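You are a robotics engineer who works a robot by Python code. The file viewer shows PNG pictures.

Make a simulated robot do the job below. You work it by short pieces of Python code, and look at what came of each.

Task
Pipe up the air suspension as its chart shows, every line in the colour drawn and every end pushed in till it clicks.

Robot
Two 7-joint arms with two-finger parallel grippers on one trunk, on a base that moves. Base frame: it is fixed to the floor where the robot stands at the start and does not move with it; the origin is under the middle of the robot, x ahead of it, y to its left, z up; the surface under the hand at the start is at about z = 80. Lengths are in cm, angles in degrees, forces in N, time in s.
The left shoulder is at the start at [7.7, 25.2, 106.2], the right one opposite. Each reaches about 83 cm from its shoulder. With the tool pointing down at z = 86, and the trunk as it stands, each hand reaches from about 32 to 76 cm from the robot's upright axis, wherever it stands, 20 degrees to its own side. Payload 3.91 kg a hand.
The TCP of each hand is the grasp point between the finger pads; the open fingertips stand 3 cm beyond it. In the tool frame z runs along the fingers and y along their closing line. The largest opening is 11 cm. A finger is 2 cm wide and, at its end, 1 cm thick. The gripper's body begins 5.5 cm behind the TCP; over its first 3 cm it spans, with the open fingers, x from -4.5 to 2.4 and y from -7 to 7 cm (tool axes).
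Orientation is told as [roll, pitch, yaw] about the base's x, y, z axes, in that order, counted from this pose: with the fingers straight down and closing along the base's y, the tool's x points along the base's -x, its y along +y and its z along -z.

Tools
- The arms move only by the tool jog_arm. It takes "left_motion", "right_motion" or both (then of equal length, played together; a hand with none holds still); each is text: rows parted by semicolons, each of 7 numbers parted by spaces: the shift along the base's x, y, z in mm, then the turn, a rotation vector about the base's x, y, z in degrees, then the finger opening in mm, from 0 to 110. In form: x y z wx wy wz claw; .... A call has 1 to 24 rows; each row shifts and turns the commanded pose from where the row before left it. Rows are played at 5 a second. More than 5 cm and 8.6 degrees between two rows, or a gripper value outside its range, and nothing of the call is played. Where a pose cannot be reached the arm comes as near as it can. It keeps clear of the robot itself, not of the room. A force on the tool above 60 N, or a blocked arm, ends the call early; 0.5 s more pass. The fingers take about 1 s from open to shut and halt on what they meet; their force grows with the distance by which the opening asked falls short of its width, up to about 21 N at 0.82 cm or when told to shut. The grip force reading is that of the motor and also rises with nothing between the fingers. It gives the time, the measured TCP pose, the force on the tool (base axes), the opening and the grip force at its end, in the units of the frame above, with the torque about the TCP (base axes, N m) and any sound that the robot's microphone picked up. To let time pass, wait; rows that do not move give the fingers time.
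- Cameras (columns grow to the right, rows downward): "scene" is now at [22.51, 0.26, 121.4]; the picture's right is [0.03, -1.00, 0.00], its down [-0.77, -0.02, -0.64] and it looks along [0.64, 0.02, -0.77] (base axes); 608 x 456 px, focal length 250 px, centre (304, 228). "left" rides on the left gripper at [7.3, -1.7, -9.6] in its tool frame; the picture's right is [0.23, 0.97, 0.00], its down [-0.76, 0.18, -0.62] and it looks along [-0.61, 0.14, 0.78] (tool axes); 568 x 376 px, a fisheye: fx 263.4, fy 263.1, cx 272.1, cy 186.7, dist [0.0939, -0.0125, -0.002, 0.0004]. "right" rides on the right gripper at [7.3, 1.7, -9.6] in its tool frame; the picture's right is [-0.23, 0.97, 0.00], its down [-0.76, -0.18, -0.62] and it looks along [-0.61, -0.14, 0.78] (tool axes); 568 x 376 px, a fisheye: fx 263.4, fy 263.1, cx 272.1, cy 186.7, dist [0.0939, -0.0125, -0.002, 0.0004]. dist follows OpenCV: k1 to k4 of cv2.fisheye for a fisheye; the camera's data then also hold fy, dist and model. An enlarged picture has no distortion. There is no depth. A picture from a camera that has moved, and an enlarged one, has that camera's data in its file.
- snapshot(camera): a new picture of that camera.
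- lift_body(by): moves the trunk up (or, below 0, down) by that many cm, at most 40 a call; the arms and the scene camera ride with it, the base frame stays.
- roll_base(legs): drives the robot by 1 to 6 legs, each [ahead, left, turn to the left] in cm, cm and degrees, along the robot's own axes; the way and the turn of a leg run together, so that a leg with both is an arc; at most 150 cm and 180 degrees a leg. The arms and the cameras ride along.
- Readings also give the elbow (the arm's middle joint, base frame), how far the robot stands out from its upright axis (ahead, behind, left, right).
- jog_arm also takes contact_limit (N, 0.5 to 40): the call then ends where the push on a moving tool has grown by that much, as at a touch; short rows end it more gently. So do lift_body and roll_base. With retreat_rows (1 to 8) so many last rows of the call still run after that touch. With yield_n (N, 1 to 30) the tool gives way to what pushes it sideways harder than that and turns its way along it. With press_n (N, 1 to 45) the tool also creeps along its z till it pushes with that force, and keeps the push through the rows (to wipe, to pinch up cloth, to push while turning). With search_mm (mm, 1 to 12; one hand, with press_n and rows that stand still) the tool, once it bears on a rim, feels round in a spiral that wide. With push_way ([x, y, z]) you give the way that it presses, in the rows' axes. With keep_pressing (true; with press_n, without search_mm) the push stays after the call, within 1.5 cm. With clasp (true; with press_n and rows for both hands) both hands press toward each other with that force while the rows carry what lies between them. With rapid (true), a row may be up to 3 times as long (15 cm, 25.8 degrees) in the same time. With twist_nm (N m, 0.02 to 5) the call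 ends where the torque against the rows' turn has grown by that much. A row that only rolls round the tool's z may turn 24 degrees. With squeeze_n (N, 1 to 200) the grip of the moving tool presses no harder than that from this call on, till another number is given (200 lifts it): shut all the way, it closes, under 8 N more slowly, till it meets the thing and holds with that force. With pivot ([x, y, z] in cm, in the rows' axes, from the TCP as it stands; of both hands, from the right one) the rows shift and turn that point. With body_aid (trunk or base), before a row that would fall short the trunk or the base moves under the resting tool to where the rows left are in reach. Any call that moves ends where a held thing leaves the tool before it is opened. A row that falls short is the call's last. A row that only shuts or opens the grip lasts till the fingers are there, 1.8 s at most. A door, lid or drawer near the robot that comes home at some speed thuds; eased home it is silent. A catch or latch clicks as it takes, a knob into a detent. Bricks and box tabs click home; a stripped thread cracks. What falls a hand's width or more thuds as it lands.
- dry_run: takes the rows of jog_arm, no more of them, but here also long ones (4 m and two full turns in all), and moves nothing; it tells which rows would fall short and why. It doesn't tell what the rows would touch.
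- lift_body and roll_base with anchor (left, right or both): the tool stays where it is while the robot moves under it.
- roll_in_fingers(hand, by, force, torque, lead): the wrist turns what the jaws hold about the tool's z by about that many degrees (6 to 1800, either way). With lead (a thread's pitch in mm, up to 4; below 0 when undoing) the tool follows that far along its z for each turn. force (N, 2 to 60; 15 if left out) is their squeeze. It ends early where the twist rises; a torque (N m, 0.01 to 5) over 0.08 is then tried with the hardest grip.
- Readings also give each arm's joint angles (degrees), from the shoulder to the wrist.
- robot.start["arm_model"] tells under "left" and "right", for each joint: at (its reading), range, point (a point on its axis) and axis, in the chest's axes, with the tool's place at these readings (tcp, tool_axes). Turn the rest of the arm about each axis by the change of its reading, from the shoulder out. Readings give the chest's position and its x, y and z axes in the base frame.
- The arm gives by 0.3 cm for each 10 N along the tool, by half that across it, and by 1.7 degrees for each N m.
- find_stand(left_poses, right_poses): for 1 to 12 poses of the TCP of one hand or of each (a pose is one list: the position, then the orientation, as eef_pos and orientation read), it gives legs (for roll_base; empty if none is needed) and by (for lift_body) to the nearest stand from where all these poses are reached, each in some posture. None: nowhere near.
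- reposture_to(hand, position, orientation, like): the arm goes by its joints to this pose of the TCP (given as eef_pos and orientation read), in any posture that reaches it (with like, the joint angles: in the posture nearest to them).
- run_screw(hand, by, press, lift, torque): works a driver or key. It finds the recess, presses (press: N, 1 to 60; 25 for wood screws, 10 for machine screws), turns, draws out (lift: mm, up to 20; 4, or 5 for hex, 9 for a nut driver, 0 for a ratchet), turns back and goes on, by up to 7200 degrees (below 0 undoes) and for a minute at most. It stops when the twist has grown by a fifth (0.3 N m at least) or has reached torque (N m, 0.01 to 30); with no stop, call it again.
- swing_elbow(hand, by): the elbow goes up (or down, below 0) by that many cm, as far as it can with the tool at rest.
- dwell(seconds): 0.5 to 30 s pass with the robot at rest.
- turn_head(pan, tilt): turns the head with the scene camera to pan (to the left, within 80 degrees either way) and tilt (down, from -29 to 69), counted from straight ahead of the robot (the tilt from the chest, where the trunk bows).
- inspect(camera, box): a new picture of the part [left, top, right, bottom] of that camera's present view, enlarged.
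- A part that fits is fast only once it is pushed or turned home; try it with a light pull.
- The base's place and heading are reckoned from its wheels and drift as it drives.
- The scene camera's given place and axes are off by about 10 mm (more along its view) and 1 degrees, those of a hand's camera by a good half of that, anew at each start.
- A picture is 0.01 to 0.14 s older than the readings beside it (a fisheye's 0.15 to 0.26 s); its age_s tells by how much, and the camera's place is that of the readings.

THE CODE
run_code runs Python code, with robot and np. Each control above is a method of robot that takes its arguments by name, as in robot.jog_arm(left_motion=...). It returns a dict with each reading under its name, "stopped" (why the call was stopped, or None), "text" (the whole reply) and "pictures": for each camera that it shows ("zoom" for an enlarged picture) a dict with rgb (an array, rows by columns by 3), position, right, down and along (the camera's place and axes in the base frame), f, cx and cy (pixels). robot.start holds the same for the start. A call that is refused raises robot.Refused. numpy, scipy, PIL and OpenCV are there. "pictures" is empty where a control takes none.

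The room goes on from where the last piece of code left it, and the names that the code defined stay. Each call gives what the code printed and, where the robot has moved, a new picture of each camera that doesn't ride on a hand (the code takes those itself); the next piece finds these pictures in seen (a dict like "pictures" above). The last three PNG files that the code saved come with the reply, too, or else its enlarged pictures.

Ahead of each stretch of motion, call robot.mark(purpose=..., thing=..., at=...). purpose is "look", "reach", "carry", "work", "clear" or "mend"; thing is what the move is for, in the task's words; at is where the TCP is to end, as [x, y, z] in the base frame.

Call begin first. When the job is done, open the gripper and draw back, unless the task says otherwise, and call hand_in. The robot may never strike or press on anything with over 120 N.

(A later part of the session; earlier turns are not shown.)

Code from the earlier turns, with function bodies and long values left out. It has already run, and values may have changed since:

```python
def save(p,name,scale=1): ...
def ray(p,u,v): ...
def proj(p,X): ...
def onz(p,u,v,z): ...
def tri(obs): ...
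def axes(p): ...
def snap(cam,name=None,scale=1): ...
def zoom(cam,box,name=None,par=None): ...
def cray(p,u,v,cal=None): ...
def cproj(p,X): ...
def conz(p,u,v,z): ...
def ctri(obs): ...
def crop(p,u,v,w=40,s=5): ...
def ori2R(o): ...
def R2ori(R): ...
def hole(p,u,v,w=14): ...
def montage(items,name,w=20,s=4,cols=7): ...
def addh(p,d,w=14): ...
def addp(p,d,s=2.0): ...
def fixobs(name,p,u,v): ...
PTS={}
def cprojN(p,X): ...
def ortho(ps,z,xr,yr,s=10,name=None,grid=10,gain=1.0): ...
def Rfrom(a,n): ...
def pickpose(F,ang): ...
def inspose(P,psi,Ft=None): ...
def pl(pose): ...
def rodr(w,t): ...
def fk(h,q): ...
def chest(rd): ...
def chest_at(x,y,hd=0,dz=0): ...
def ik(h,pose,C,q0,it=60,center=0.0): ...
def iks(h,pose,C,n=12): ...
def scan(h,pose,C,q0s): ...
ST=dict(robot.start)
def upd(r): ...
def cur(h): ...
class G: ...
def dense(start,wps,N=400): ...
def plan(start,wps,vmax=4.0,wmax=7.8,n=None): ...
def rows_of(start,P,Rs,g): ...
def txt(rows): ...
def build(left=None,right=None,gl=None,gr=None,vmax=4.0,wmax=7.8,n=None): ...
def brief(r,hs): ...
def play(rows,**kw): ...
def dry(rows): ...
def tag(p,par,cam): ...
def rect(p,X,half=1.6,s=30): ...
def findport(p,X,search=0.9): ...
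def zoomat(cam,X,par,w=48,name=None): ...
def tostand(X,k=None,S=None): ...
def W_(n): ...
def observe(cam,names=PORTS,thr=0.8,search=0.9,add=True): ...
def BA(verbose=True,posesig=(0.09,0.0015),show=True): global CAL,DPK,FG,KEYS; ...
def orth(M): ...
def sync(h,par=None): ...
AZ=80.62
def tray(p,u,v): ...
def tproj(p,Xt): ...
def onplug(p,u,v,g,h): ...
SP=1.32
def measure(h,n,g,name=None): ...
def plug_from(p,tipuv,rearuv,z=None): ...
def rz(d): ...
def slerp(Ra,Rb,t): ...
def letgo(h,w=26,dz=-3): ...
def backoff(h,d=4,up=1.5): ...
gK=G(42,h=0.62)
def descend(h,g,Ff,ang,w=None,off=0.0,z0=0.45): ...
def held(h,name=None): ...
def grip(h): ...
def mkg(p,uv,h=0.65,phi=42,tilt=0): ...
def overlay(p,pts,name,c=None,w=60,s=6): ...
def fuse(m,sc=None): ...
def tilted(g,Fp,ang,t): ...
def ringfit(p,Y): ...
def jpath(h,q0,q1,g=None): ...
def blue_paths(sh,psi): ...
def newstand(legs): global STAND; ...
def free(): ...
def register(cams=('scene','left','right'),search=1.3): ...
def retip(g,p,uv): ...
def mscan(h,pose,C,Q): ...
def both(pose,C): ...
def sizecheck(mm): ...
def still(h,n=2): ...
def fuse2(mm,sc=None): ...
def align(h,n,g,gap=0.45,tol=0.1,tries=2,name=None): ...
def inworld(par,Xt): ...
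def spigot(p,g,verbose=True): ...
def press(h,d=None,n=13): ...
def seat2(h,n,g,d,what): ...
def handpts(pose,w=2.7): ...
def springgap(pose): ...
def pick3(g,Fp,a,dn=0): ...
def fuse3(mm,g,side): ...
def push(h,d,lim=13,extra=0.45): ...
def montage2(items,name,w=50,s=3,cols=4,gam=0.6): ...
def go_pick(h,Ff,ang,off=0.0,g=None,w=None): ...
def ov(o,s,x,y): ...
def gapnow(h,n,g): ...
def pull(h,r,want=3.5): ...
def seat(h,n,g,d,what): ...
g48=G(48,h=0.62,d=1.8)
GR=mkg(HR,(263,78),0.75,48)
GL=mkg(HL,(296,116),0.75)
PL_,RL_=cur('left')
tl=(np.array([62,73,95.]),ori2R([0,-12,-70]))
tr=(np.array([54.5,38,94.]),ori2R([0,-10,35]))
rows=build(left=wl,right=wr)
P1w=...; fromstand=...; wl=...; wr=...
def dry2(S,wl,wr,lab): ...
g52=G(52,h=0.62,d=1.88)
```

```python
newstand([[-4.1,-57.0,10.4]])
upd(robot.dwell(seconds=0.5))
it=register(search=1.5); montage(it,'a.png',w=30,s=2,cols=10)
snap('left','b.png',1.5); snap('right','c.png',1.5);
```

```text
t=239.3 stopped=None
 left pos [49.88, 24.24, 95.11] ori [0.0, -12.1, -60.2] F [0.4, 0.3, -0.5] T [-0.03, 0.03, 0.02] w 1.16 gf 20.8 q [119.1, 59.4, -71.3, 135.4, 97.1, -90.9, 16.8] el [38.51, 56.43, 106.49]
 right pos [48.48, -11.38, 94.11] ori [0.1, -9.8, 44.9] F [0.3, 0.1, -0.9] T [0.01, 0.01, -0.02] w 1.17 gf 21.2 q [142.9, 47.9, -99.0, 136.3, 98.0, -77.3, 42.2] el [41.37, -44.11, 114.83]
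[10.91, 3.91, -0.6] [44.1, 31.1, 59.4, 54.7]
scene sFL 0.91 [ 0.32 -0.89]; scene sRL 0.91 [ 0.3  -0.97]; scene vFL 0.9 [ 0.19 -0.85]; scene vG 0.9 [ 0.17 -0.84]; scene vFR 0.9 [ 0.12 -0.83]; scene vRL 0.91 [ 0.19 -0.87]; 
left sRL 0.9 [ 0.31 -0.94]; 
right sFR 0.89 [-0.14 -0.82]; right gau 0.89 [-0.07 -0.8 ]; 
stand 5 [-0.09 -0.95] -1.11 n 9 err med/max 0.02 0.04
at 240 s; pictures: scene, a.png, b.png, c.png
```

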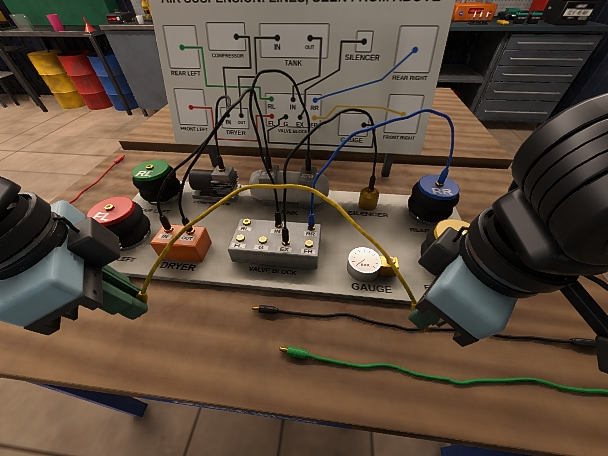

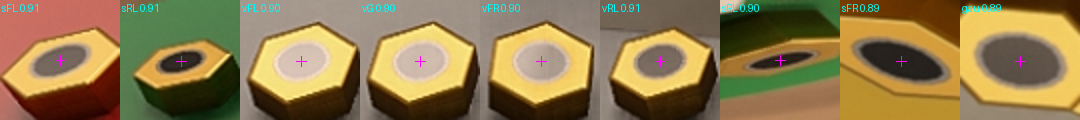

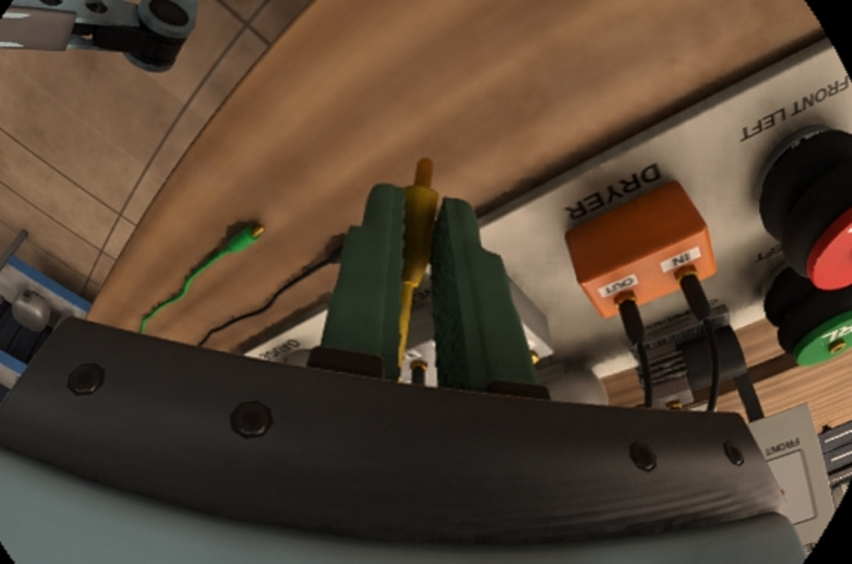

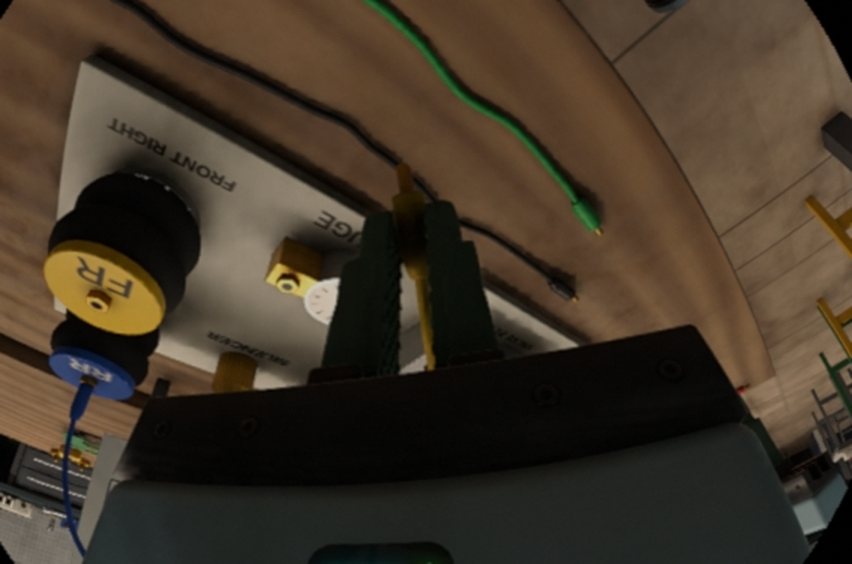

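```python
PR_,RR_=cur('right'); PL_,RL_=cur('left')
preL=GL.ins(W_('vFR'),3,SP+0.9); preR=GR.ins(W_('sFR'),50,SP+0.9)
wl=[(np.array([55,10,94.5]),slerp(RL_,preL[1],0.55)),(preL[0]+[-4,0.3,1.5],slerp(RL_,preL[1],0.95)),preL]
wr=[(np.array([55,-21,97.]),slerp(RR_,preR[1],0.45)),(preR[0]+[-1.5,-1,2],slerp(RR_,preR[1],0.95)),preR]
rows=build(left=wl,right=wr)
for h in rows: rows[h]+=still(h)
if dry(build(left=wl+[GL.ins(W_('vFR'),3,-1)],right=wr+[GR.ins(W_('sFR'),50,-1)])):
    robot.mark(purpose='carry',thing='yellow line to front right spring and valve block FR',at=pl(GR.ins(W_('sFR'),50))[:3]); play(rows)
    mR=measure('right','sFR',GR,'a.png'); mL=measure('left','vFR',GL,'b.png'); print(fuse2(mR),fuse2(mL))
    ps=snap('scene'); P10=zoomat('scene',W_('sFR')+[0,0,2],ps,w=40); overlay(P10,[mR[0],W_('sFR')],'c.png',w=70,s=4)
```

```text
dry 12 rows: every row is in reach
t=242.5 stopped=None
 left pos [63.65, 2.01, 91.19] ori [-0.2, -41.7, 3.0] F [-0.4, 0.3, -0.3] T [-0.03, 0.0, 0.0] w 1.16 gf 20.8 q [117.2, 11.1, -88.2, 108.4, 44.6, -98.7, 96.5] el [51.97, 32.23, 104.57]
 right pos [62.49, -25.24, 95.29] ori [-0.2, -47.9, 50.0] F [-0.5, -0.4, 0.3] T [-0.01, 0.02, 0.02] w 1.17 gf 20.9 q [128.6, 78.2, -95.6, 118.3, 102.8, -43.3, -15.2] el [27.74, -53.33, 107.65]
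  >> left_mean force: [0.67, -0.24, -0.72] | right_mean force: [-0.03, 0.18, -0.19] | left joints allow a turn about the tool's z of: [290.0, -100.0] | right joints allow a turn about the tool's z of: [190.0, -150.0]
score 0.89 tip [ 63.87 -23.53  90.57] map [ 63.89 -23.69  89.79] onz [ 63.85 -23.72  89.79] nearest [ 63.88 -23.69  89.77] axis [ 0. -0. -1.]
score 0.86 tip [65.63  2.22 86.72] map [65.62  2.21 85.77] onz [65.87  2.2  85.77] nearest [65.69  2.17 85.88] axis [-0. -0. -1.]
size cue 0.16 72 size cue -0.05 72 [ 0.06 -0.11 -0.83] [ 0.04 -0.05 -0.83]
origin 204 210 scale 4
at 243 s; pictures: scene, a.png, b.png, c.png
```

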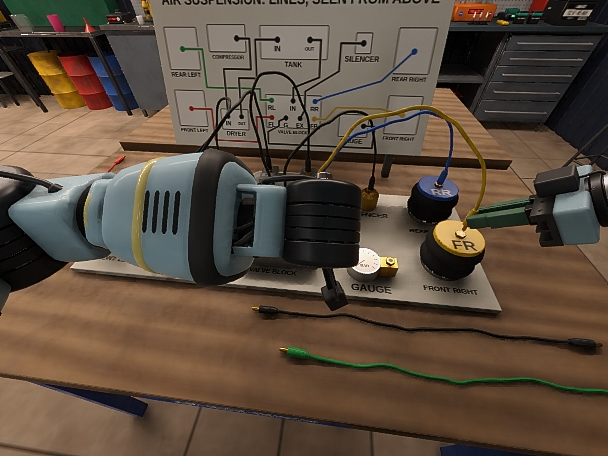

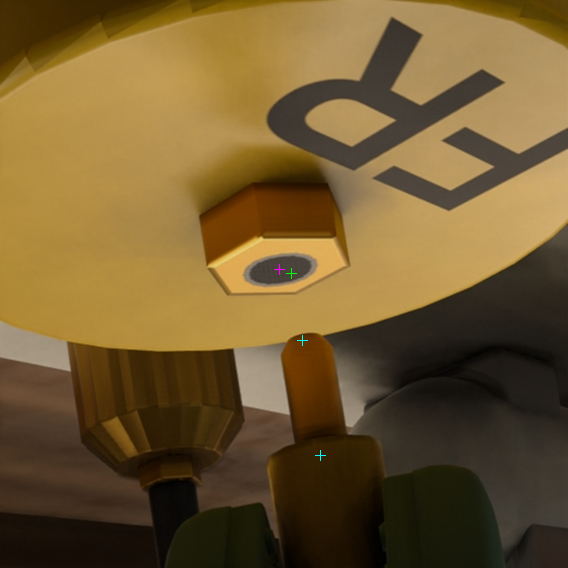

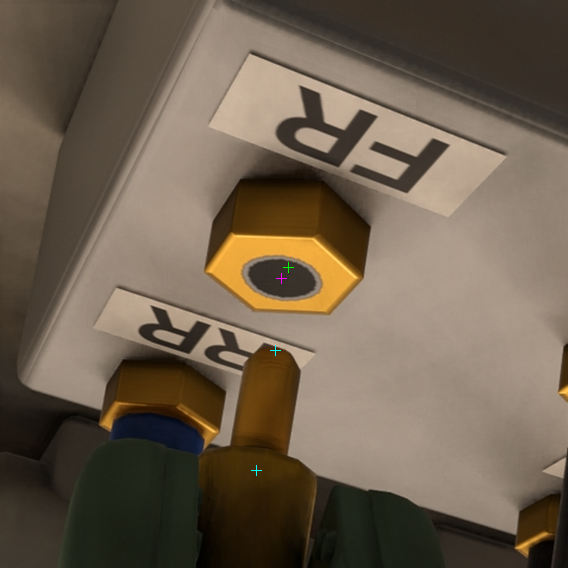

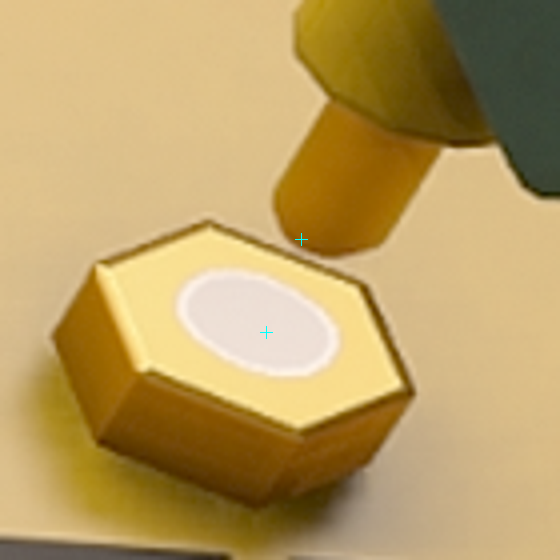

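```python
retip(GR,mR[4],(305.5,338)); retip(GL,mL[4],(272.5,350))
mR=measure('right','sFR',GR)
d=fuse3(mR,GR,(P10,ov((204,210),4,258,322),ov((204,210),4,322,235))); print(d)
ok=seat('right','sFR',GR,d,'yellow line into front right spring'); held('right','a.png')
if ok:
    robot.mark(purpose='clear',thing='yellow line at front right spring',at=pl(backoff('right'))[:3]); letgo('right',w=27,dz=-1.5)
    br=backoff('right',4,1.5); waitR=(np.array([48,-33,96.]),ori2R([0,-10,65]))
    rows=build(right=[br,waitR]); rows['right']+=still('right')
    if dry(rows): play(rows)
    mL=measure('left','vFR',GL,'b.png'); print(fuse2(mL))
    pr=snap('right'); Q2=zoomat('right',W_('vFR')+[0,0,1.5],pr,w=40); overlay(Q2,[mL[0],W_('vFR')],'c.png',w=60,s=5)
```

```text
retip [0.02 0.04 0.01]
retip [-0.   -0.03  0.  ]
score 0.88 tip [ 63.84 -23.51  90.56] map [ 63.89 -23.69  89.79] onz [ 63.87 -23.7   89.79] nearest [ 63.88 -23.69  89.78] axis [ 0. -0. -1.]
tip depth change -0.08
[ 0.14 -0.09 -0.83]
t=246.9 stopped=stopped in row 17 (right hand): the force on the tool changed by as much as was asked; the commanded pose now lies on the row's line, as far along as the tool got
 right pos [62.57, -25.34, 93.09] ori [-0.6, -48.5, 50.4] F [-0.2, -0.8, 3.1] T [0.09, -0.07, 0.02] w 1.17 gf 21.0 q [125.1, 78.4, -96.0, 118.2, 101.2, -39.8, -16.6] el [27.82, -53.09, 107.23]
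  >> right joints allow a turn about the tool's z of: [190.0, -150.0] | heard: snap | stopped in row 17 (right hand): the force on the tool changed by as much as was asked; the commanded pose now lies on the row's line, as far along as the tool got
front-port [ 0.01 -0.02  0.03]
t=247.7 stopped=None
 right pos [62.61, -25.32, 93.12] ori [0.3, -47.7, 49.7] F [-1.2, 1.2, -5.7] T [-0.05, 0.06, 0.03] w 1.17 gf 21.3 q [125.3, 78.0, -95.8, 117.9, 101.7, -40.8, -16.3] el [27.8, -53.29, 107.21]
  >> left_mean force: [-0.34, -0.02, -0.3] | right_mean force: [-0.18, 0.11, -4.4] | right joints allow a turn about the tool's z of: [190.0, -150.0]
front-port [-0.   -0.02  0.03]
sFR HOLDS
t=248.4 stopped=None
 right pos [62.55, -25.37, 93.2] ori [-0.3, -48.1, 50.1] F [-0.8, 0.1, -0.1] T [-0.02, 0.02, 0.0] w 2.76 gf 0.0 q [125.2, 78.1, -95.7, 118.2, 101.3, -40.5, -16.2] el [27.66, -53.04, 107.18]
  >> right joints allow a turn about the tool's z of: [190.0, -150.0]
dry 10 rows: every row is in reach
t=250.7 stopped=None
 right pos [47.94, -33.08, 95.87] ori [0.1, -9.9, 65.0] F [0.7, 0.2, 0.0] T [-0.01, -0.04, -0.06] w 2.76 gf 0.1 q [132.3, 86.9, -83.9, 129.1, 104.7, -93.0, -21.6] el [22.85, -54.06, 107.44]
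  >> left_mean force: [-0.43, 0.1, 0.29] | right_mean force: [-0.34, 0.13, -0.11] | right joints allow a turn about the tool's z of: [190.0, -150.0]
score 0.86 tip [65.64  2.19 86.73] map [65.62  2.21 85.77] onz [65.88  2.19 85.77] nearest [65.7   2.16 85.88] axis [-0. -0. -1.]
size cue -0.01 72 [ 0.05 -0.02 -0.84]
origin 206 176 scale 5
at 251 s; pictures: scene, a.png, b.png, c.png
```

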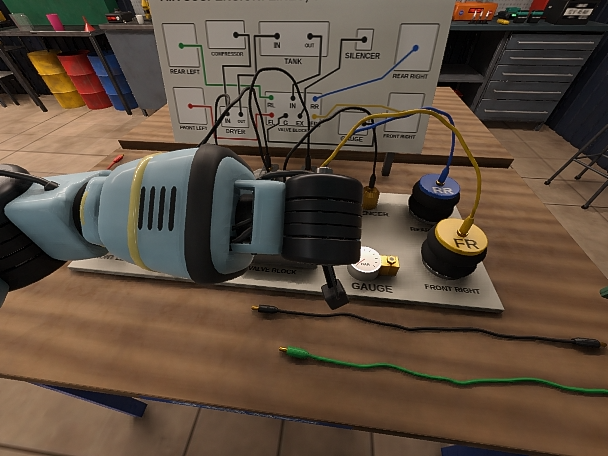

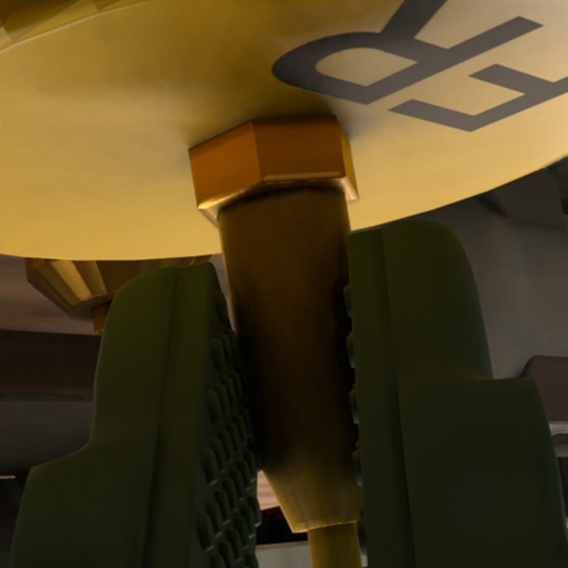

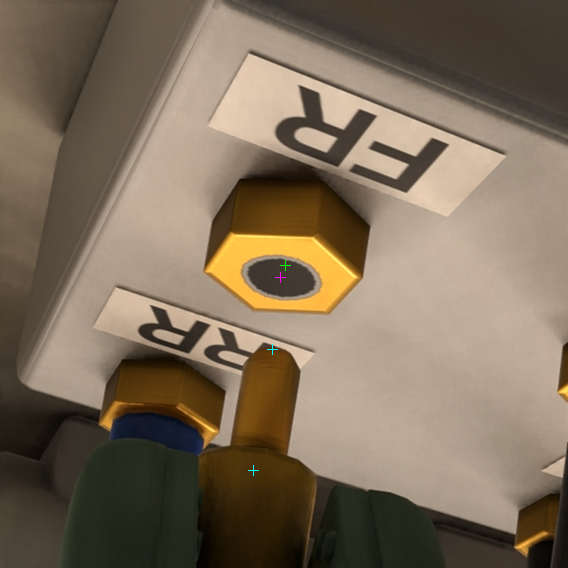

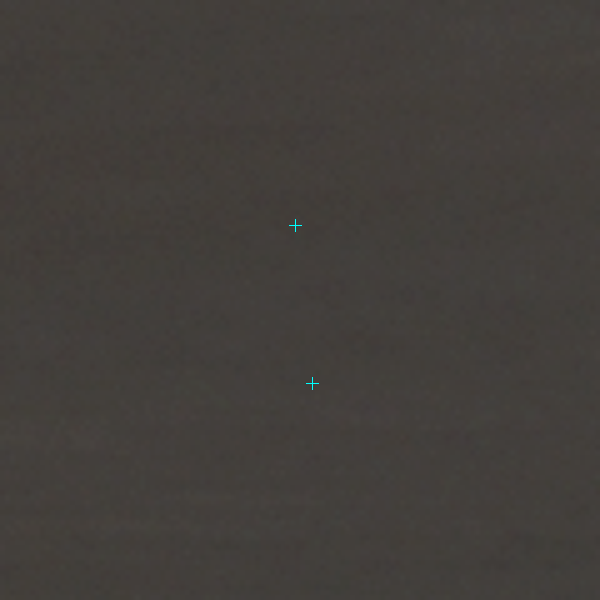

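```python
def biased(mm,g,b=0.09):
    d=fuse2(mm); o,dr=cray(mm[4],*mm[5]); ot,_=tray(mm[4],284,284); t=g.F+SP*g.a; g.F=g.F-b*(t-ot)/np.linalg.norm(t-ot); return d+b*dr
d=biased(mL,GL); print(d)
ok=seat('left','vFR',GL,d,'yellow line into valve block FR'); held('left','a.png')
ps=snap('scene'); E1=zoom('scene',[245,295,345,370],'b.png',ps); E2=zoom('scene',[528,330,608,410],'c.png',ps)
```

```text
size cue -0.01 72 [ 0.13 -0.01 -0.89]
t=254.4 stopped=stopped in row 16 (left hand): the force on the tool changed by as much as was asked; the commanded pose now lies on the row's line, as far along as the tool got
 left pos [63.62, 2.13, 88.96] ori [-0.1, -42.2, 3.1] F [-1.7, 1.1, 2.3] T [-0.02, -0.05, 0.0] w 1.16 gf 21.0 q [115.4, 11.1, -89.2, 108.3, 41.7, -98.2, 96.8] el [51.88, 32.4, 102.5]
  >> left joints allow a turn about the tool's z of: [300.0, -140.0] | heard: snap | stopped in row 16 (left hand): the force on the tool changed by as much as was asked; the commanded pose now lies on the row's line, as far along as the tool got
front-port [-0.06 -0.02  0.06]
t=255.0 stopped=None
 left pos [63.67, 2.13, 88.99] ori [-0.1, -41.4, 3.0] F [-0.9, -0.8, -5.4] T [0.01, 0.05, -0.01] w 1.16 gf 21.0 q [115.4, 11.1, -88.8, 108.0, 42.5, -98.2, 96.4] el [51.88, 32.4, 102.5]
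  >> left_mean force: [0.06, -0.83, -4.3] | right_mean force: [0.15, 0.44, -0.05] | left joints allow a turn about the tool's z of: [290.0, -140.0]
front-port [-0.06 -0.03  0.06]
vFR HOLDS
at 255 s; pictures: scene, a.png, b.png, c.png
```

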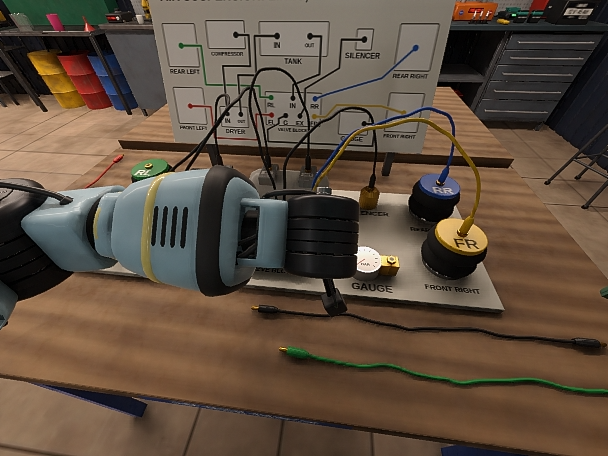

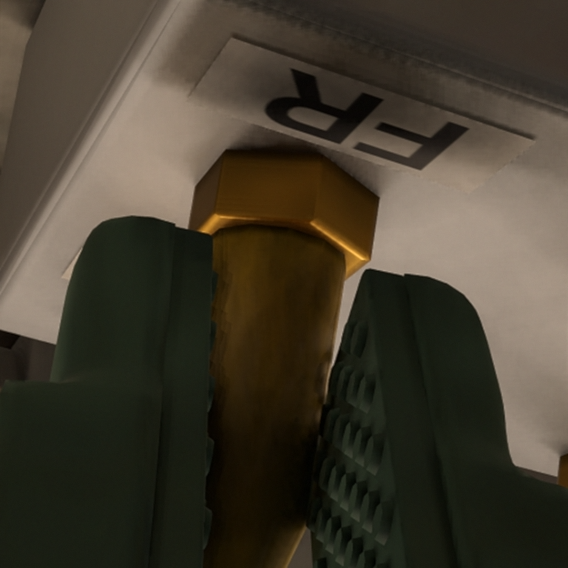

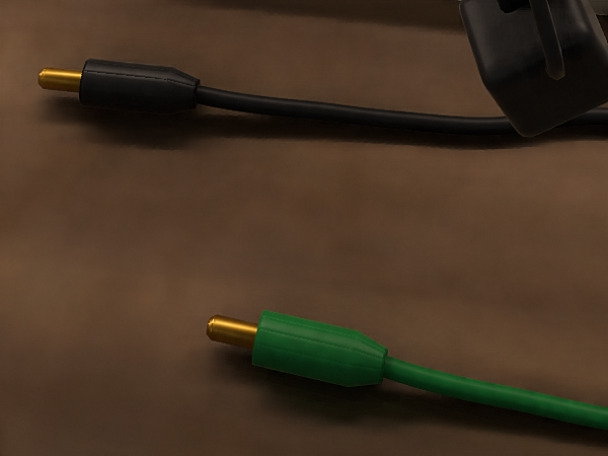

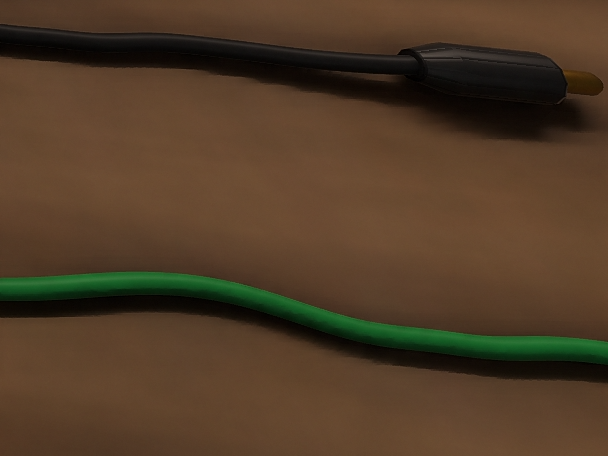

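```python
FG_,aG=plug_from(E1,(208,327),(387,367)); FK1L,aK1L=plug_from(E1,(39,78),(197,94)); FK1R,aK1R=plug_from(E2,(600,84),(413,65)); print(FG_,aG,FK1L,aK1L,FK1R,aK1R)
robot.mark(purpose='clear',thing='yellow line at valve block FR',at=pl(backoff('left'))[:3]); letgo('left',w=26,dz=-1.5)
bl=backoff('left',4,0.8)
for g in (gK,g48,g52):
    hov=g.pick(FG_,aG,4.5)
    wl=[bl,(np.array([53,3,94.]),slerp(bl[1],hov[1],0.5)),hov]
    if dry(build(left=wl+[g.pick(FG_,aG)])): break
else: raise Exception('none')
gP=g; print(gP.phi)
rows=build(left=wl); rows['left']+=still('left')
robot.mark(purpose='reach',thing='green line',at=pl(gP.pick(FG_,aG))[:3]); play(rows)
par=sync('left'); P1=zoomat('left',FG_+[0,-0.8,0],par,w=60,name='a.png'); snap('left','b.png',1.5);
```

```text
len 4.56
len 4.5
len 4.58
[48.44  5.86 80.62] 77.3942540841373 [55.28 10.97 80.62] 83.04125319361978 [ 48.77 -41.14  80.62] -96.96196163736515
t=255.6 stopped=None
 left pos [63.83, 2.18, 89.14] ori [-0.2, -41.6, 3.0] F [-0.4, -0.3, 1.0] T [-0.01, -0.02, -0.04] w 2.52 gf 0.0 q [115.5, 11.1, -88.7, 108.0, 42.3, -98.2, 96.4] el [52.19, 32.24, 102.58]
  >> left joints allow a turn about the tool's z of: [290.0, -140.0]
dry 21 rows: left hand would fall short: row 18, 19 (row 18: the arm would meet the robot's body; short by 0.5 cm and 3.0 degrees; the last pose is in reach with the trunk moved by 5.0 cm; with body_aid the robot looks for a place from which the rows are in reach)
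dry 20 rows: every row is in reach
48
t=259.8 stopped=None
 left pos [47.63, 2.96, 87.23] ori [0.1, 41.9, -102.4] F [0.0, -0.3, -0.8] T [-0.02, -0.01, 0.0] w 2.52 gf 0.1 q [132.7, -11.8, -106.1, 97.6, 101.3, -112.6, 4.7] el [50.65, 19.23, 111.04]
  >> left_mean force: [-0.2, 0.29, -0.16] | right_mean force: [0.4, 0.04, 0.17] | left joints allow a turn about the tool's z of: [170.0, -10.0]
at 260 s; pictures: scene, a.png, b.png
```

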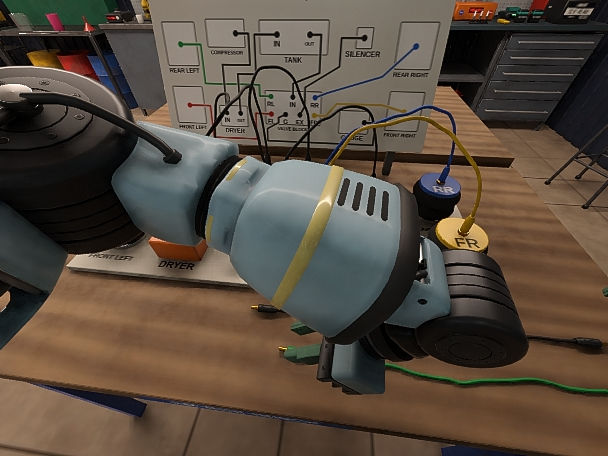

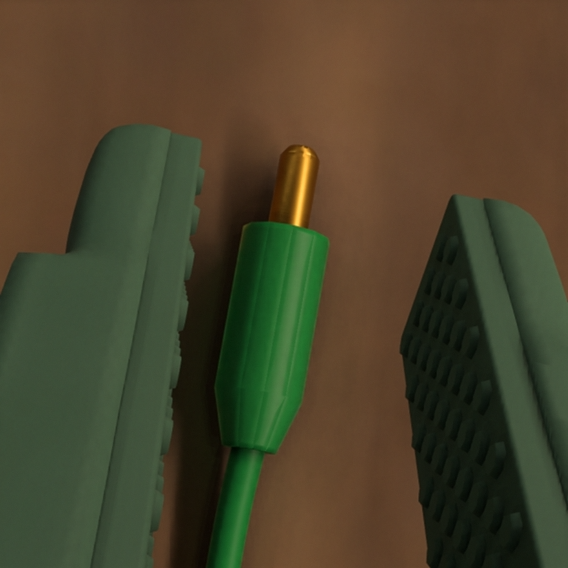

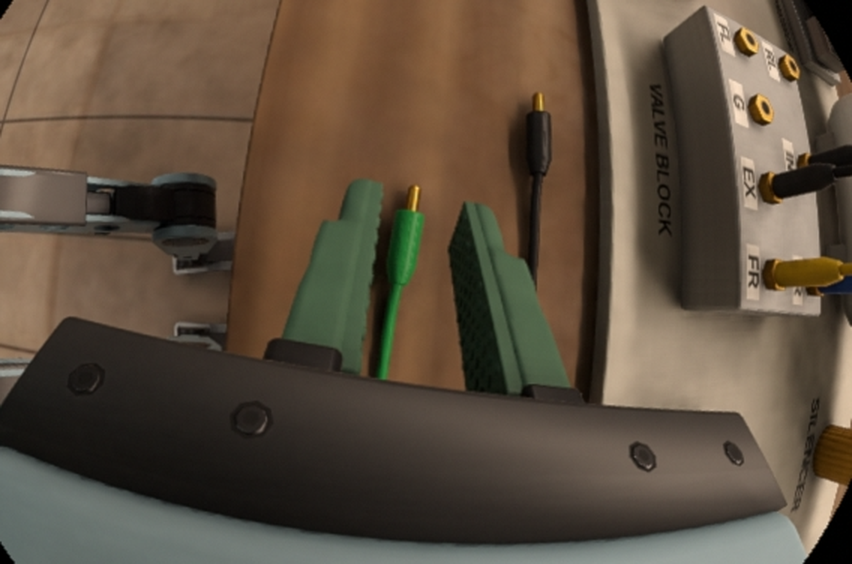

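```python
Ff,ang=plug_from(P1,(301,147),(249,448)); print(Ff,ang)
HL=go_pick('left',Ff,ang,g=gP)
pr=snap('right'); E2=zoomat('right',[41.5,-46,AZ],pr,w=60,name='c.png')
```

```text
len 4.53
[48.46  5.93 80.62] 77.45705206273107
dry 3 rows: every row is in reach
t=260.8 stopped=None
 left pos [47.97, 3.17, 83.43] ori [0.3, 41.9, -102.4] F [0.1, -0.5, -0.3] T [0.0, 0.02, -0.01] w 2.52 gf 0.1 q [128.7, -12.7, -109.8, 95.7, 97.5, -110.2, 4.5] el [50.72, 18.91, 108.7]
  >> left joints allow a turn about the tool's z of: [170.0, -20.0]
t=262.4 stopped=stopped in row 6 (left hand): the force on the tool changed by as much as was asked; the commanded pose now lies on the row's line, as far along as the tool got
 left pos [47.85, 2.83, 82.95] ori [0.4, 41.9, -102.4] F [-0.1, -1.1, -0.1] T [-0.02, -0.02, 0.0] w 2.52 gf 0.1 q [128.2, -12.9, -110.2, 95.4, 97.1, -109.9, 4.6] el [50.65, 18.81, 108.04]
  >> left joints allow a turn about the tool's z of: [170.0, -20.0] | stopped in row 6 (left hand): the force on the tool changed by as much as was asked; the commanded pose now lies on the row's line, as far along as the tool got
corner [48.14  4.06 80.05]
t=263.2 stopped=None
 left pos [47.86, 2.84, 82.94] ori [0.4, 41.9, -102.4] F [0.5, 0.0, 0.9] T [0.02, 0.0, 0.03] w 1.14 gf 21.1 q [128.1, -12.9, -110.2, 95.4, 97.1, -109.9, 4.6] el [50.65, 18.81, 108.04]
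  >> left joints allow a turn about the tool's z of: [170.0, -20.0]
at 263 s; pictures: scene, b.png, a.png
```

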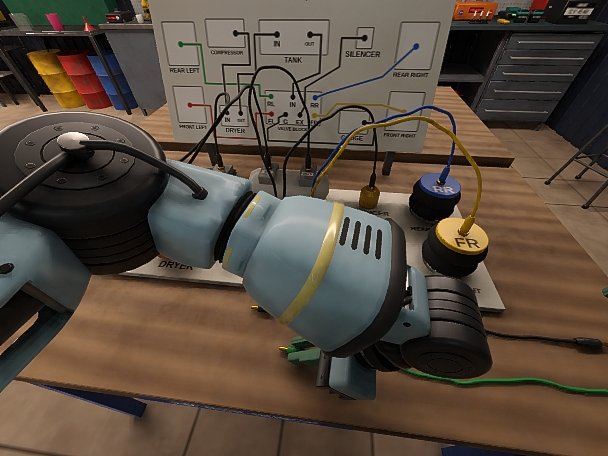

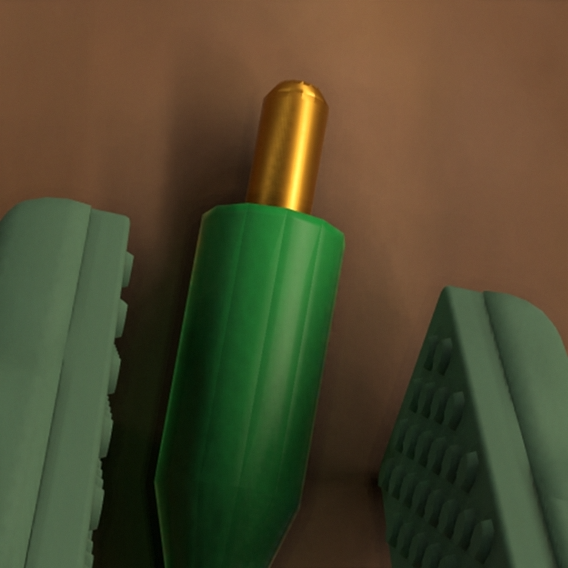

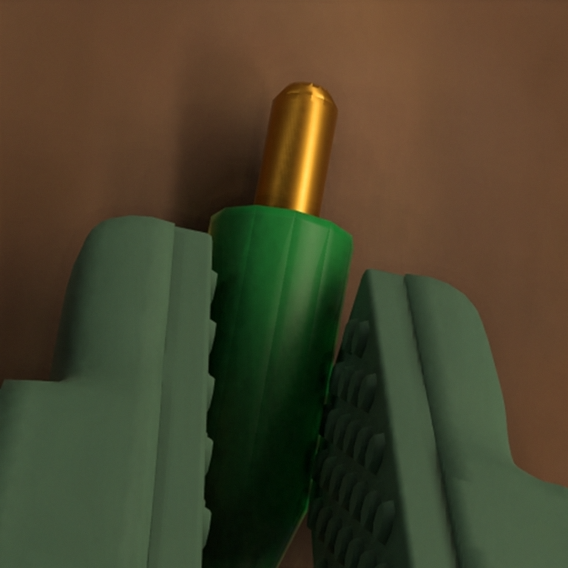

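```python
GL=mkg(HL,(307,85),0.75,48)
wl=[tilted(GL,Ff+[0.3,1,3],ang,8),tilted(GL,[50.5,15,86],ang+15,52)]
rows=build(left=wl); rows['left']+=still('left')
if dry(rows):
    robot.mark(purpose='carry',thing='green line',at=pl(wl[-1])[:3]); play(rows)
    ps=snap('scene'); E1=zoom('scene',[488,335,608,425],'a.png',ps)
```

```text
tip tool [ 1.86 -0.02  4.56] along 3.17
dry 11 rows: every row is in reach
t=265.6 stopped=None
 left pos [50.56, 14.86, 89.76] ori [0.1, -9.7, -87.8] F [-0.5, -0.5, 0.5] T [0.05, 0.0, -0.01] w 1.14 gf 21.2 q [132.3, 41.0, -96.4, 128.3, 96.1, -75.8, -0.6] el [45.76, 48.73, 110.64]
  >> left_mean force: [-0.09, 0.0, -0.25] | right_mean force: [0.35, 0.25, 0.3] | left joints allow a turn about the tool's z of: [170.0, -170.0]
at 266 s; pictures: scene, a.png
```

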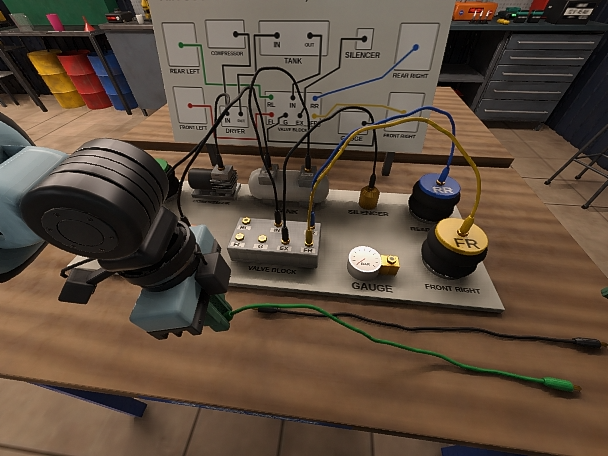

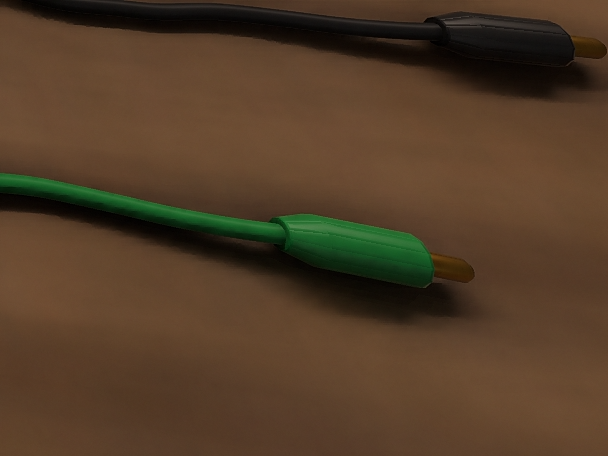

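```python
FR2,aR2=plug_from(E1,(470,273),(281,235)); print(FR2,aR2)
for g in (gK,g48,g52):
    hov=g.pick(FR2,aR2,4.5)
    if dry(build(right=[hov,g.pick(FR2,aR2)])): break
else: raise Exception('none')
gP=g; print(gP.phi, springgap(gP.pick(FR2,aR2)))
rows=build(right=[hov]); rows['right']+=still('right')
robot.mark(purpose='reach',thing='green line, other end',at=pl(gP.pick(FR2,aR2))[:3]); play(rows)
par=sync('right'); P1=zoomat('right',FR2+[0,0.8,0],par,w=60,name='a.png')
```

```text
len 4.51
[ 43.25 -32.76  80.62] -102.11422779955295
dry 10 rows: every row is in reach
42 {'sFL': np.float64(51.5), 'sRL': np.float64(57.1), 'sFR': np.float64(6.6), 'sRR': np.float64(20.9), 'table': np.float64(3.2)}
t=267.8 stopped=None
 right pos [43.9, -29.81, 87.16] ori [0.1, 48.1, 78.0] F [-0.4, 0.1, 0.5] T [0.02, -0.01, -0.01] w 2.76 gf 0.1 q [140.3, 46.9, -123.2, 136.2, 91.2, -115.1, 8.7] el [42.31, -44.21, 111.98]
  >> left_mean force: [0.17, 0.16, -0.25] | right_mean force: [-0.4, -0.17, -0.41] | right joints allow a turn about the tool's z of: [160.0, -180.0]
at 268 s; pictures: scene, a.png
```

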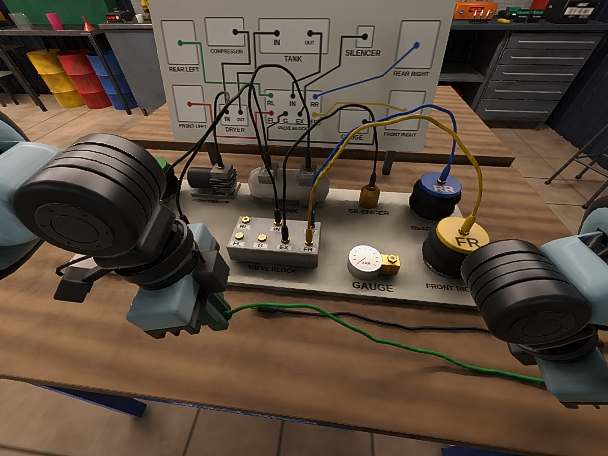

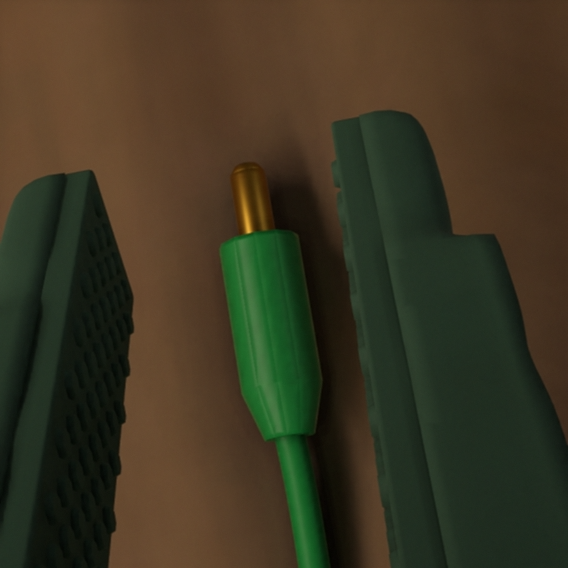

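```python
Ff,ang=plug_from(P1,(246,165),(290,435)); print(Ff,ang)
HR=go_pick('right',Ff,ang,g=gP)
```

```text
len 4.53
[ 43.32 -32.88  80.62] -101.72357897512762
dry 3 rows: every row is in reach
t=268.9 stopped=None
 right pos [43.96, -29.54, 83.28] ori [0.3, 48.1, 78.3] F [0.9, 0.6, -0.4] T [0.02, 0.0, 0.01] w 2.76 gf 0.1 q [136.6, 43.4, -128.6, 133.9, 86.2, -109.7, 10.6] el [44.06, -42.77, 110.66]
  >> right joints allow a turn about the tool's z of: [160.0, -180.0]
t=270.6 stopped=stopped in row 6 (right hand): the force on the tool changed by as much as was asked; the commanded pose now lies on the row's line, as far along as the tool got
 right pos [44.08, -29.51, 82.71] ori [0.2, 48.1, 78.3] F [-0.2, 0.2, 0.0] T [-0.01, 0.0, -0.02] w 2.76 gf 0.4 q [135.8, 43.1, -128.7, 133.4, 85.5, -109.4, 10.6] el [44.04, -42.18, 110.59]
  >> right joints allow a turn about the tool's z of: [160.0, -180.0] | stopped in row 6 (right hand): the force on the tool changed by as much as was asked; the commanded pose now lies on the row's line, as far along as the tool got
corner [ 43.75 -31.04  79.96]
t=271.3 stopped=None
 right pos [44.08, -29.51, 82.71] ori [0.2, 48.1, 78.3] F [0.3, -0.6, 1.7] T [-0.01, 0.02, 0.0] w 1.19 gf 20.9 q [135.8, 43.1, -128.7, 133.4, 85.5, -109.4, 10.6] el [44.04, -42.18, 110.59]
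  >> right joints allow a turn about the tool's z of: [160.0, -180.0]
at 271 s; pictures: scene, b.png, a.png
```

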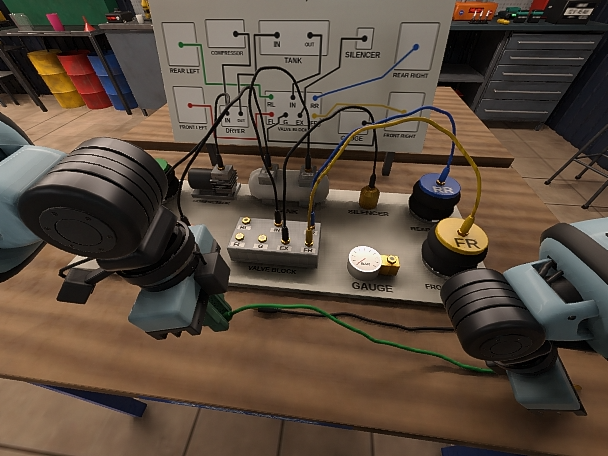

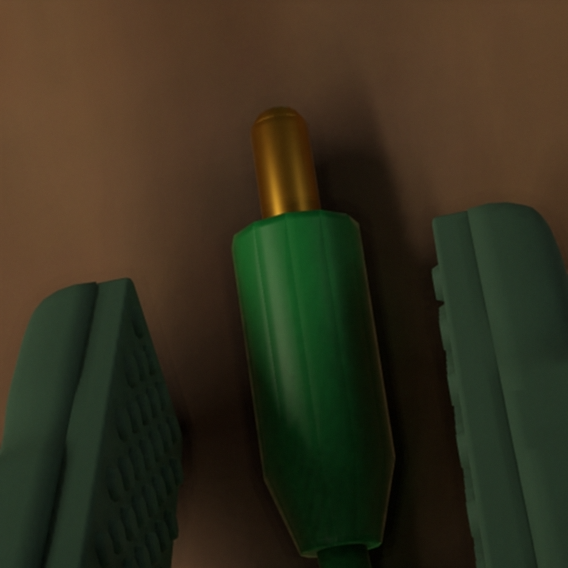

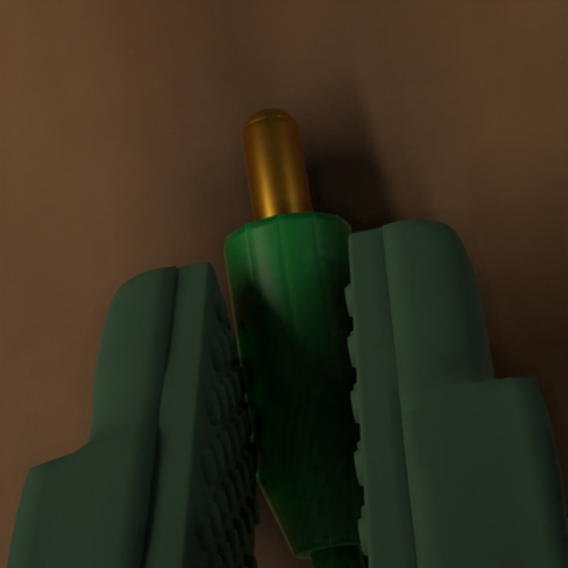

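```python
GR=mkg(HR,(269,112),0.72)
PR_,RR_=cur('right'); PL_,RL_=cur('left')
preL=GL.ins(W_('sRL'),-50,SP+0.9); print(springgap(GL.ins(W_('sRL'),-50)))
for psi in (0,8,15):
    preR=GR.ins(W_('vRL'),psi,SP+0.9); Rm=GR.ins(W_('vRL'),25)[1]
    wl=[(PL_+[1,3,3],slerp(RL_,preL[1],0.05)),(np.array([56,32,97.]),slerp(RL_,preL[1],0.3)),(np.array([70,46,101.]),slerp(RL_,preL[1],0.7)),(preL[0]+[-2.5,1.5,2.5],slerp(RL_,preL[1],0.97)),preL]
    wr=[(PR_+[0.7,2,5],slerp(RR_,Rm,0.1)),(np.array([51,-10,94.]),slerp(RR_,Rm,0.5)),(np.array([59,9,94.]),slerp(RR_,Rm,0.9)),(preR[0]+[-5,-0.5,1.8],slerp(Rm,preR[1],0.6)),preR]
    if dry(build(left=wl+[GL.ins(W_('sRL'),-50,-1)],right=wr+[GR.ins(W_('vRL'),psi,-1)])): break
else: raise Exception('none')
rows=build(left=wl,right=wr); print(psi,len(rows['left']))
for h in rows: rows[h]+=still(h)
robot.mark(purpose='carry',thing='green line to rear left spring and valve block RL',at=pl(GR.ins(W_('vRL'),psi))[:3]); play(rows)
mR=measure('right','vRL',GR,'a.png'); mL=measure('left','sRL',GL,'b.png'); print(fuse2(mR),fuse2(mL))
ps=snap('scene'); P10=zoomat('scene',W_('sRL')+[0,0,2],ps,w=40); overlay(P10,[mL[0],W_('sRL')],'c.png',w=70,s=4)
```

```text
tip tool [1.59 0.02 4.8 ] along 3.08
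{'sFL': np.float64(3.9), 'sRL': np.float64(6.3), 'sFR': np.float64(58.6), 'sRR': np.float64(58.6), 'table': np.float64(11.6)}
dry 19 rows: every row is in reach
0 18
t=275.5 stopped=None
 left pos [85.08, 40.48, 95.26] ori [-0.1, -47.7, -50.1] F [-0.1, -0.4, -0.9] T [-0.01, -0.02, 0.0] w 1.13 gf 21.2 q [122.1, 43.9, -84.2, 46.3, 123.6, -63.0, -55.3] el [45.44, 49.49, 106.23]
 right pos [69.66, 14.54, 91.62] ori [0.0, -42.3, -0.3] F [-0.5, 0.1, -0.4] T [-0.02, 0.01, 0.01] w 1.19 gf 21.4 q [134.3, -6.4, -104.4, 81.4, 61.0, -76.2, 95.0] el [50.87, -14.95, 111.98]
  >> left_mean force: [0.39, 0.42, -0.51] | right_mean force: [0.44, 0.12, -0.53] | left joints allow a turn about the tool's z of: [120.0, -240.0] | right joints allow a turn about the tool's z of: [120.0, -90.0]
score 0.87 tip [71.56 14.76 86.79] map [71.65 14.72 85.78] onz [71.6  14.94 85.78] nearest [71.66 14.94 85.75] axis [ 0. -0. -1.]
score 0.88 tip [86.38 38.76 90.76] map [86.41 38.86 89.79] onz [86.47 38.85 89.79] nearest [86.44 38.88 89.81] axis [-0.  0. -1.]
size cue -0.2 72 size cue -0.03 72 [ 0.01  0.19 -0.99] [ 0.05  0.13 -0.95]
origin 261 210 scale 4
at 275 s; pictures: scene, a.png, b.png, c.png
```

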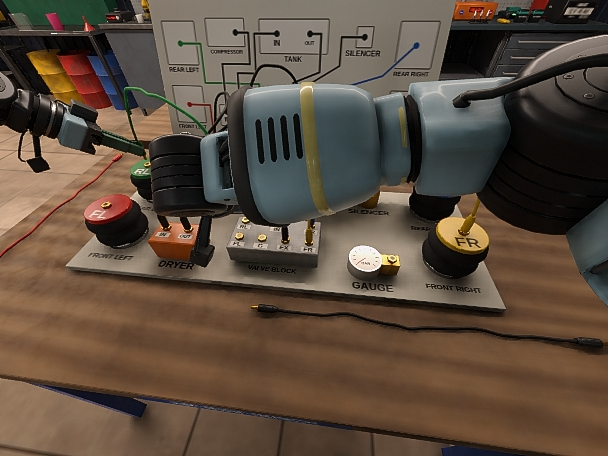

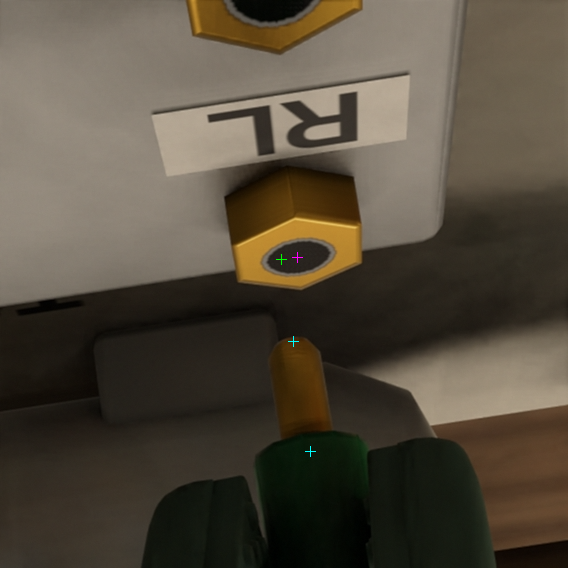

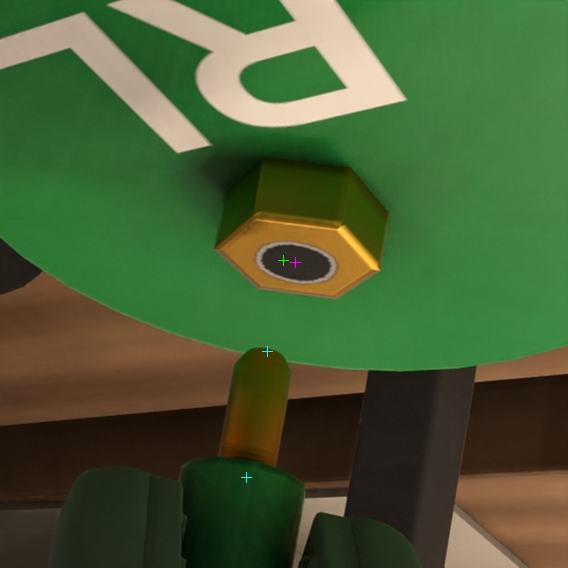

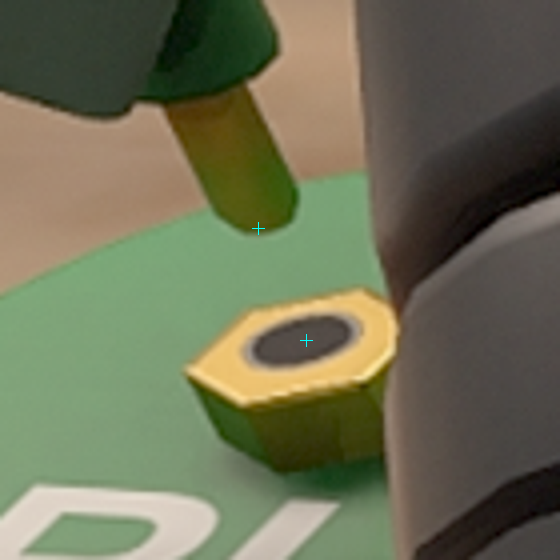

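```python
retip(GL,mL[4],(265,351)); mL=measure('left','sRL',GL)
d=fuse3(mL,GL,(P10,ov((261,210),4,302,341),ov((261,210),4,265,221))); print(d)
ok=seat('left','sRL',GL,d,'green line into rear left spring'); held('left','a.png')
if ok:
    robot.mark(purpose='clear',thing='green line at rear left spring',at=pl(backoff('left'))[:3]); letgo('left',w=26,dz=-1.5)
    bl=backoff('left',4,2); waitL=(np.array([57,44,97.]),ori2R([0,-22,-72]))
    rows=build(left=[bl,(np.array([70,48,100.]),slerp(bl[1],waitL[1],0.5)),waitL]); rows['left']+=still('left')
    if dry(rows): play(rows)
    mR=measure('right','vRL',GR,'b.png'); print(fuse2(mR))
    pl_=snap('left'); Q2=zoomat('left',W_('vRL')+[0,0,1.5],pl_,w=40); overlay(Q2,[mR[0],W_('vRL')],'c.png',w=60,s=5)
```

```text
retip [ 0.   -0.03  0.  ]
score 0.88 tip [86.36 38.74 90.76] map [86.41 38.86 89.79] onz [86.47 38.85 89.79] nearest [86.44 38.88 89.81] axis [-0.  0. -1.]
tip depth change 0.07
[ 0.03  0.18 -0.94]
t=279.6 stopped=stopped in row 17 (left hand): the force on the tool changed by as much as was asked; the commanded pose now lies on the row's line, as far along as the tool got
 left pos [85.15, 40.67, 92.78] ori [-0.3, -48.5, -49.9] F [-1.6, 0.5, 1.6] T [-0.07, 0.01, -0.07] w 1.12 gf 21.2 q [119.6, 43.9, -84.8, 45.7, 125.9, -60.8, -58.2] el [45.27, 49.91, 104.95]
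  >> left joints allow a turn about the tool's z of: [110.0, -240.0] | heard: snap | stopped in row 17 (left hand): the force on the tool changed by as much as was asked; the commanded pose now lies on the row's line, as far along as the tool got
front-port [ 0.15  0.08 -0.13]
t=280.2 stopped=None
 left pos [85.17, 40.66, 92.79] ori [-0.5, -48.2, -50.0] F [-2.6, -0.7, -1.3] T [-0.07, 0.05, -0.05] w 1.12 gf 21.1 q [119.7, 43.8, -84.8, 45.6, 125.7, -61.0, -58.0] el [45.12, 50.08, 105.23]
  >> left_mean force: [-2.45, -0.05, -0.86] | right_mean force: [-0.48, 0.17, -0.31] | left joints allow a turn about the tool's z of: [110.0, -240.0]
t=280.9 stopped=None
 left pos [85.16, 40.65, 92.8] ori [-0.2, -48.2, -49.9] F [-1.7, 0.7, -4.3] T [0.02, 0.04, 0.0] w 1.12 gf 20.9 q [119.8, 44.0, -84.9, 46.1, 125.5, -60.8, -57.7] el [45.04, 49.97, 105.13]
  >> left_mean force: [-1.12, -0.05, -4.4] | right_mean force: [-0.15, -0.22, 0.08] | left joints allow a turn about the tool's z of: [110.0, -240.0]
front-port [ 0.15  0.07 -0.12]
sRL HOLDS
t=281.6 stopped=None
 left pos [85.09, 40.65, 93.02] ori [-0.2, -48.2, -49.9] F [-0.2, -0.4, -0.3] T [0.01, -0.01, 0.0] w 2.56 gf 0.1 q [119.9, 43.9, -84.9, 46.1, 125.5, -60.8, -57.5] el [45.18, 50.21, 105.21]
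  >> left joints allow a turn about the tool's z of: [110.0, -240.0]
dry 12 rows: every row is in reach
t=284.2 stopped=None
 left pos [56.98, 44.13, 97.08] ori [0.1, -22.0, -72.0] F [0.6, -0.1, -1.0] T [0.0, 0.0, 0.01] w 2.56 gf 0.1 q [132.1, 82.0, -86.0, 107.6, 110.9, -86.8, -43.9] el [26.57, 61.98, 107.4]
  >> left_mean force: [-0.66, 0.11, -0.28] | right_mean force: [0.15, -0.12, -0.08] | left joints allow a turn about the tool's z of: [120.0, -210.0]
score 0.88 tip [71.63 14.61 86.82] map [71.65 14.72 85.78] onz [71.53 14.87 85.78] nearest [71.64 14.86 85.73] axis [-0.  0. -1.]
size cue -0.14 72 [-0.05  0.26 -1.05]
origin 232 183 scale 5
at 284 s; pictures: scene, a.png, b.png, c.png
```

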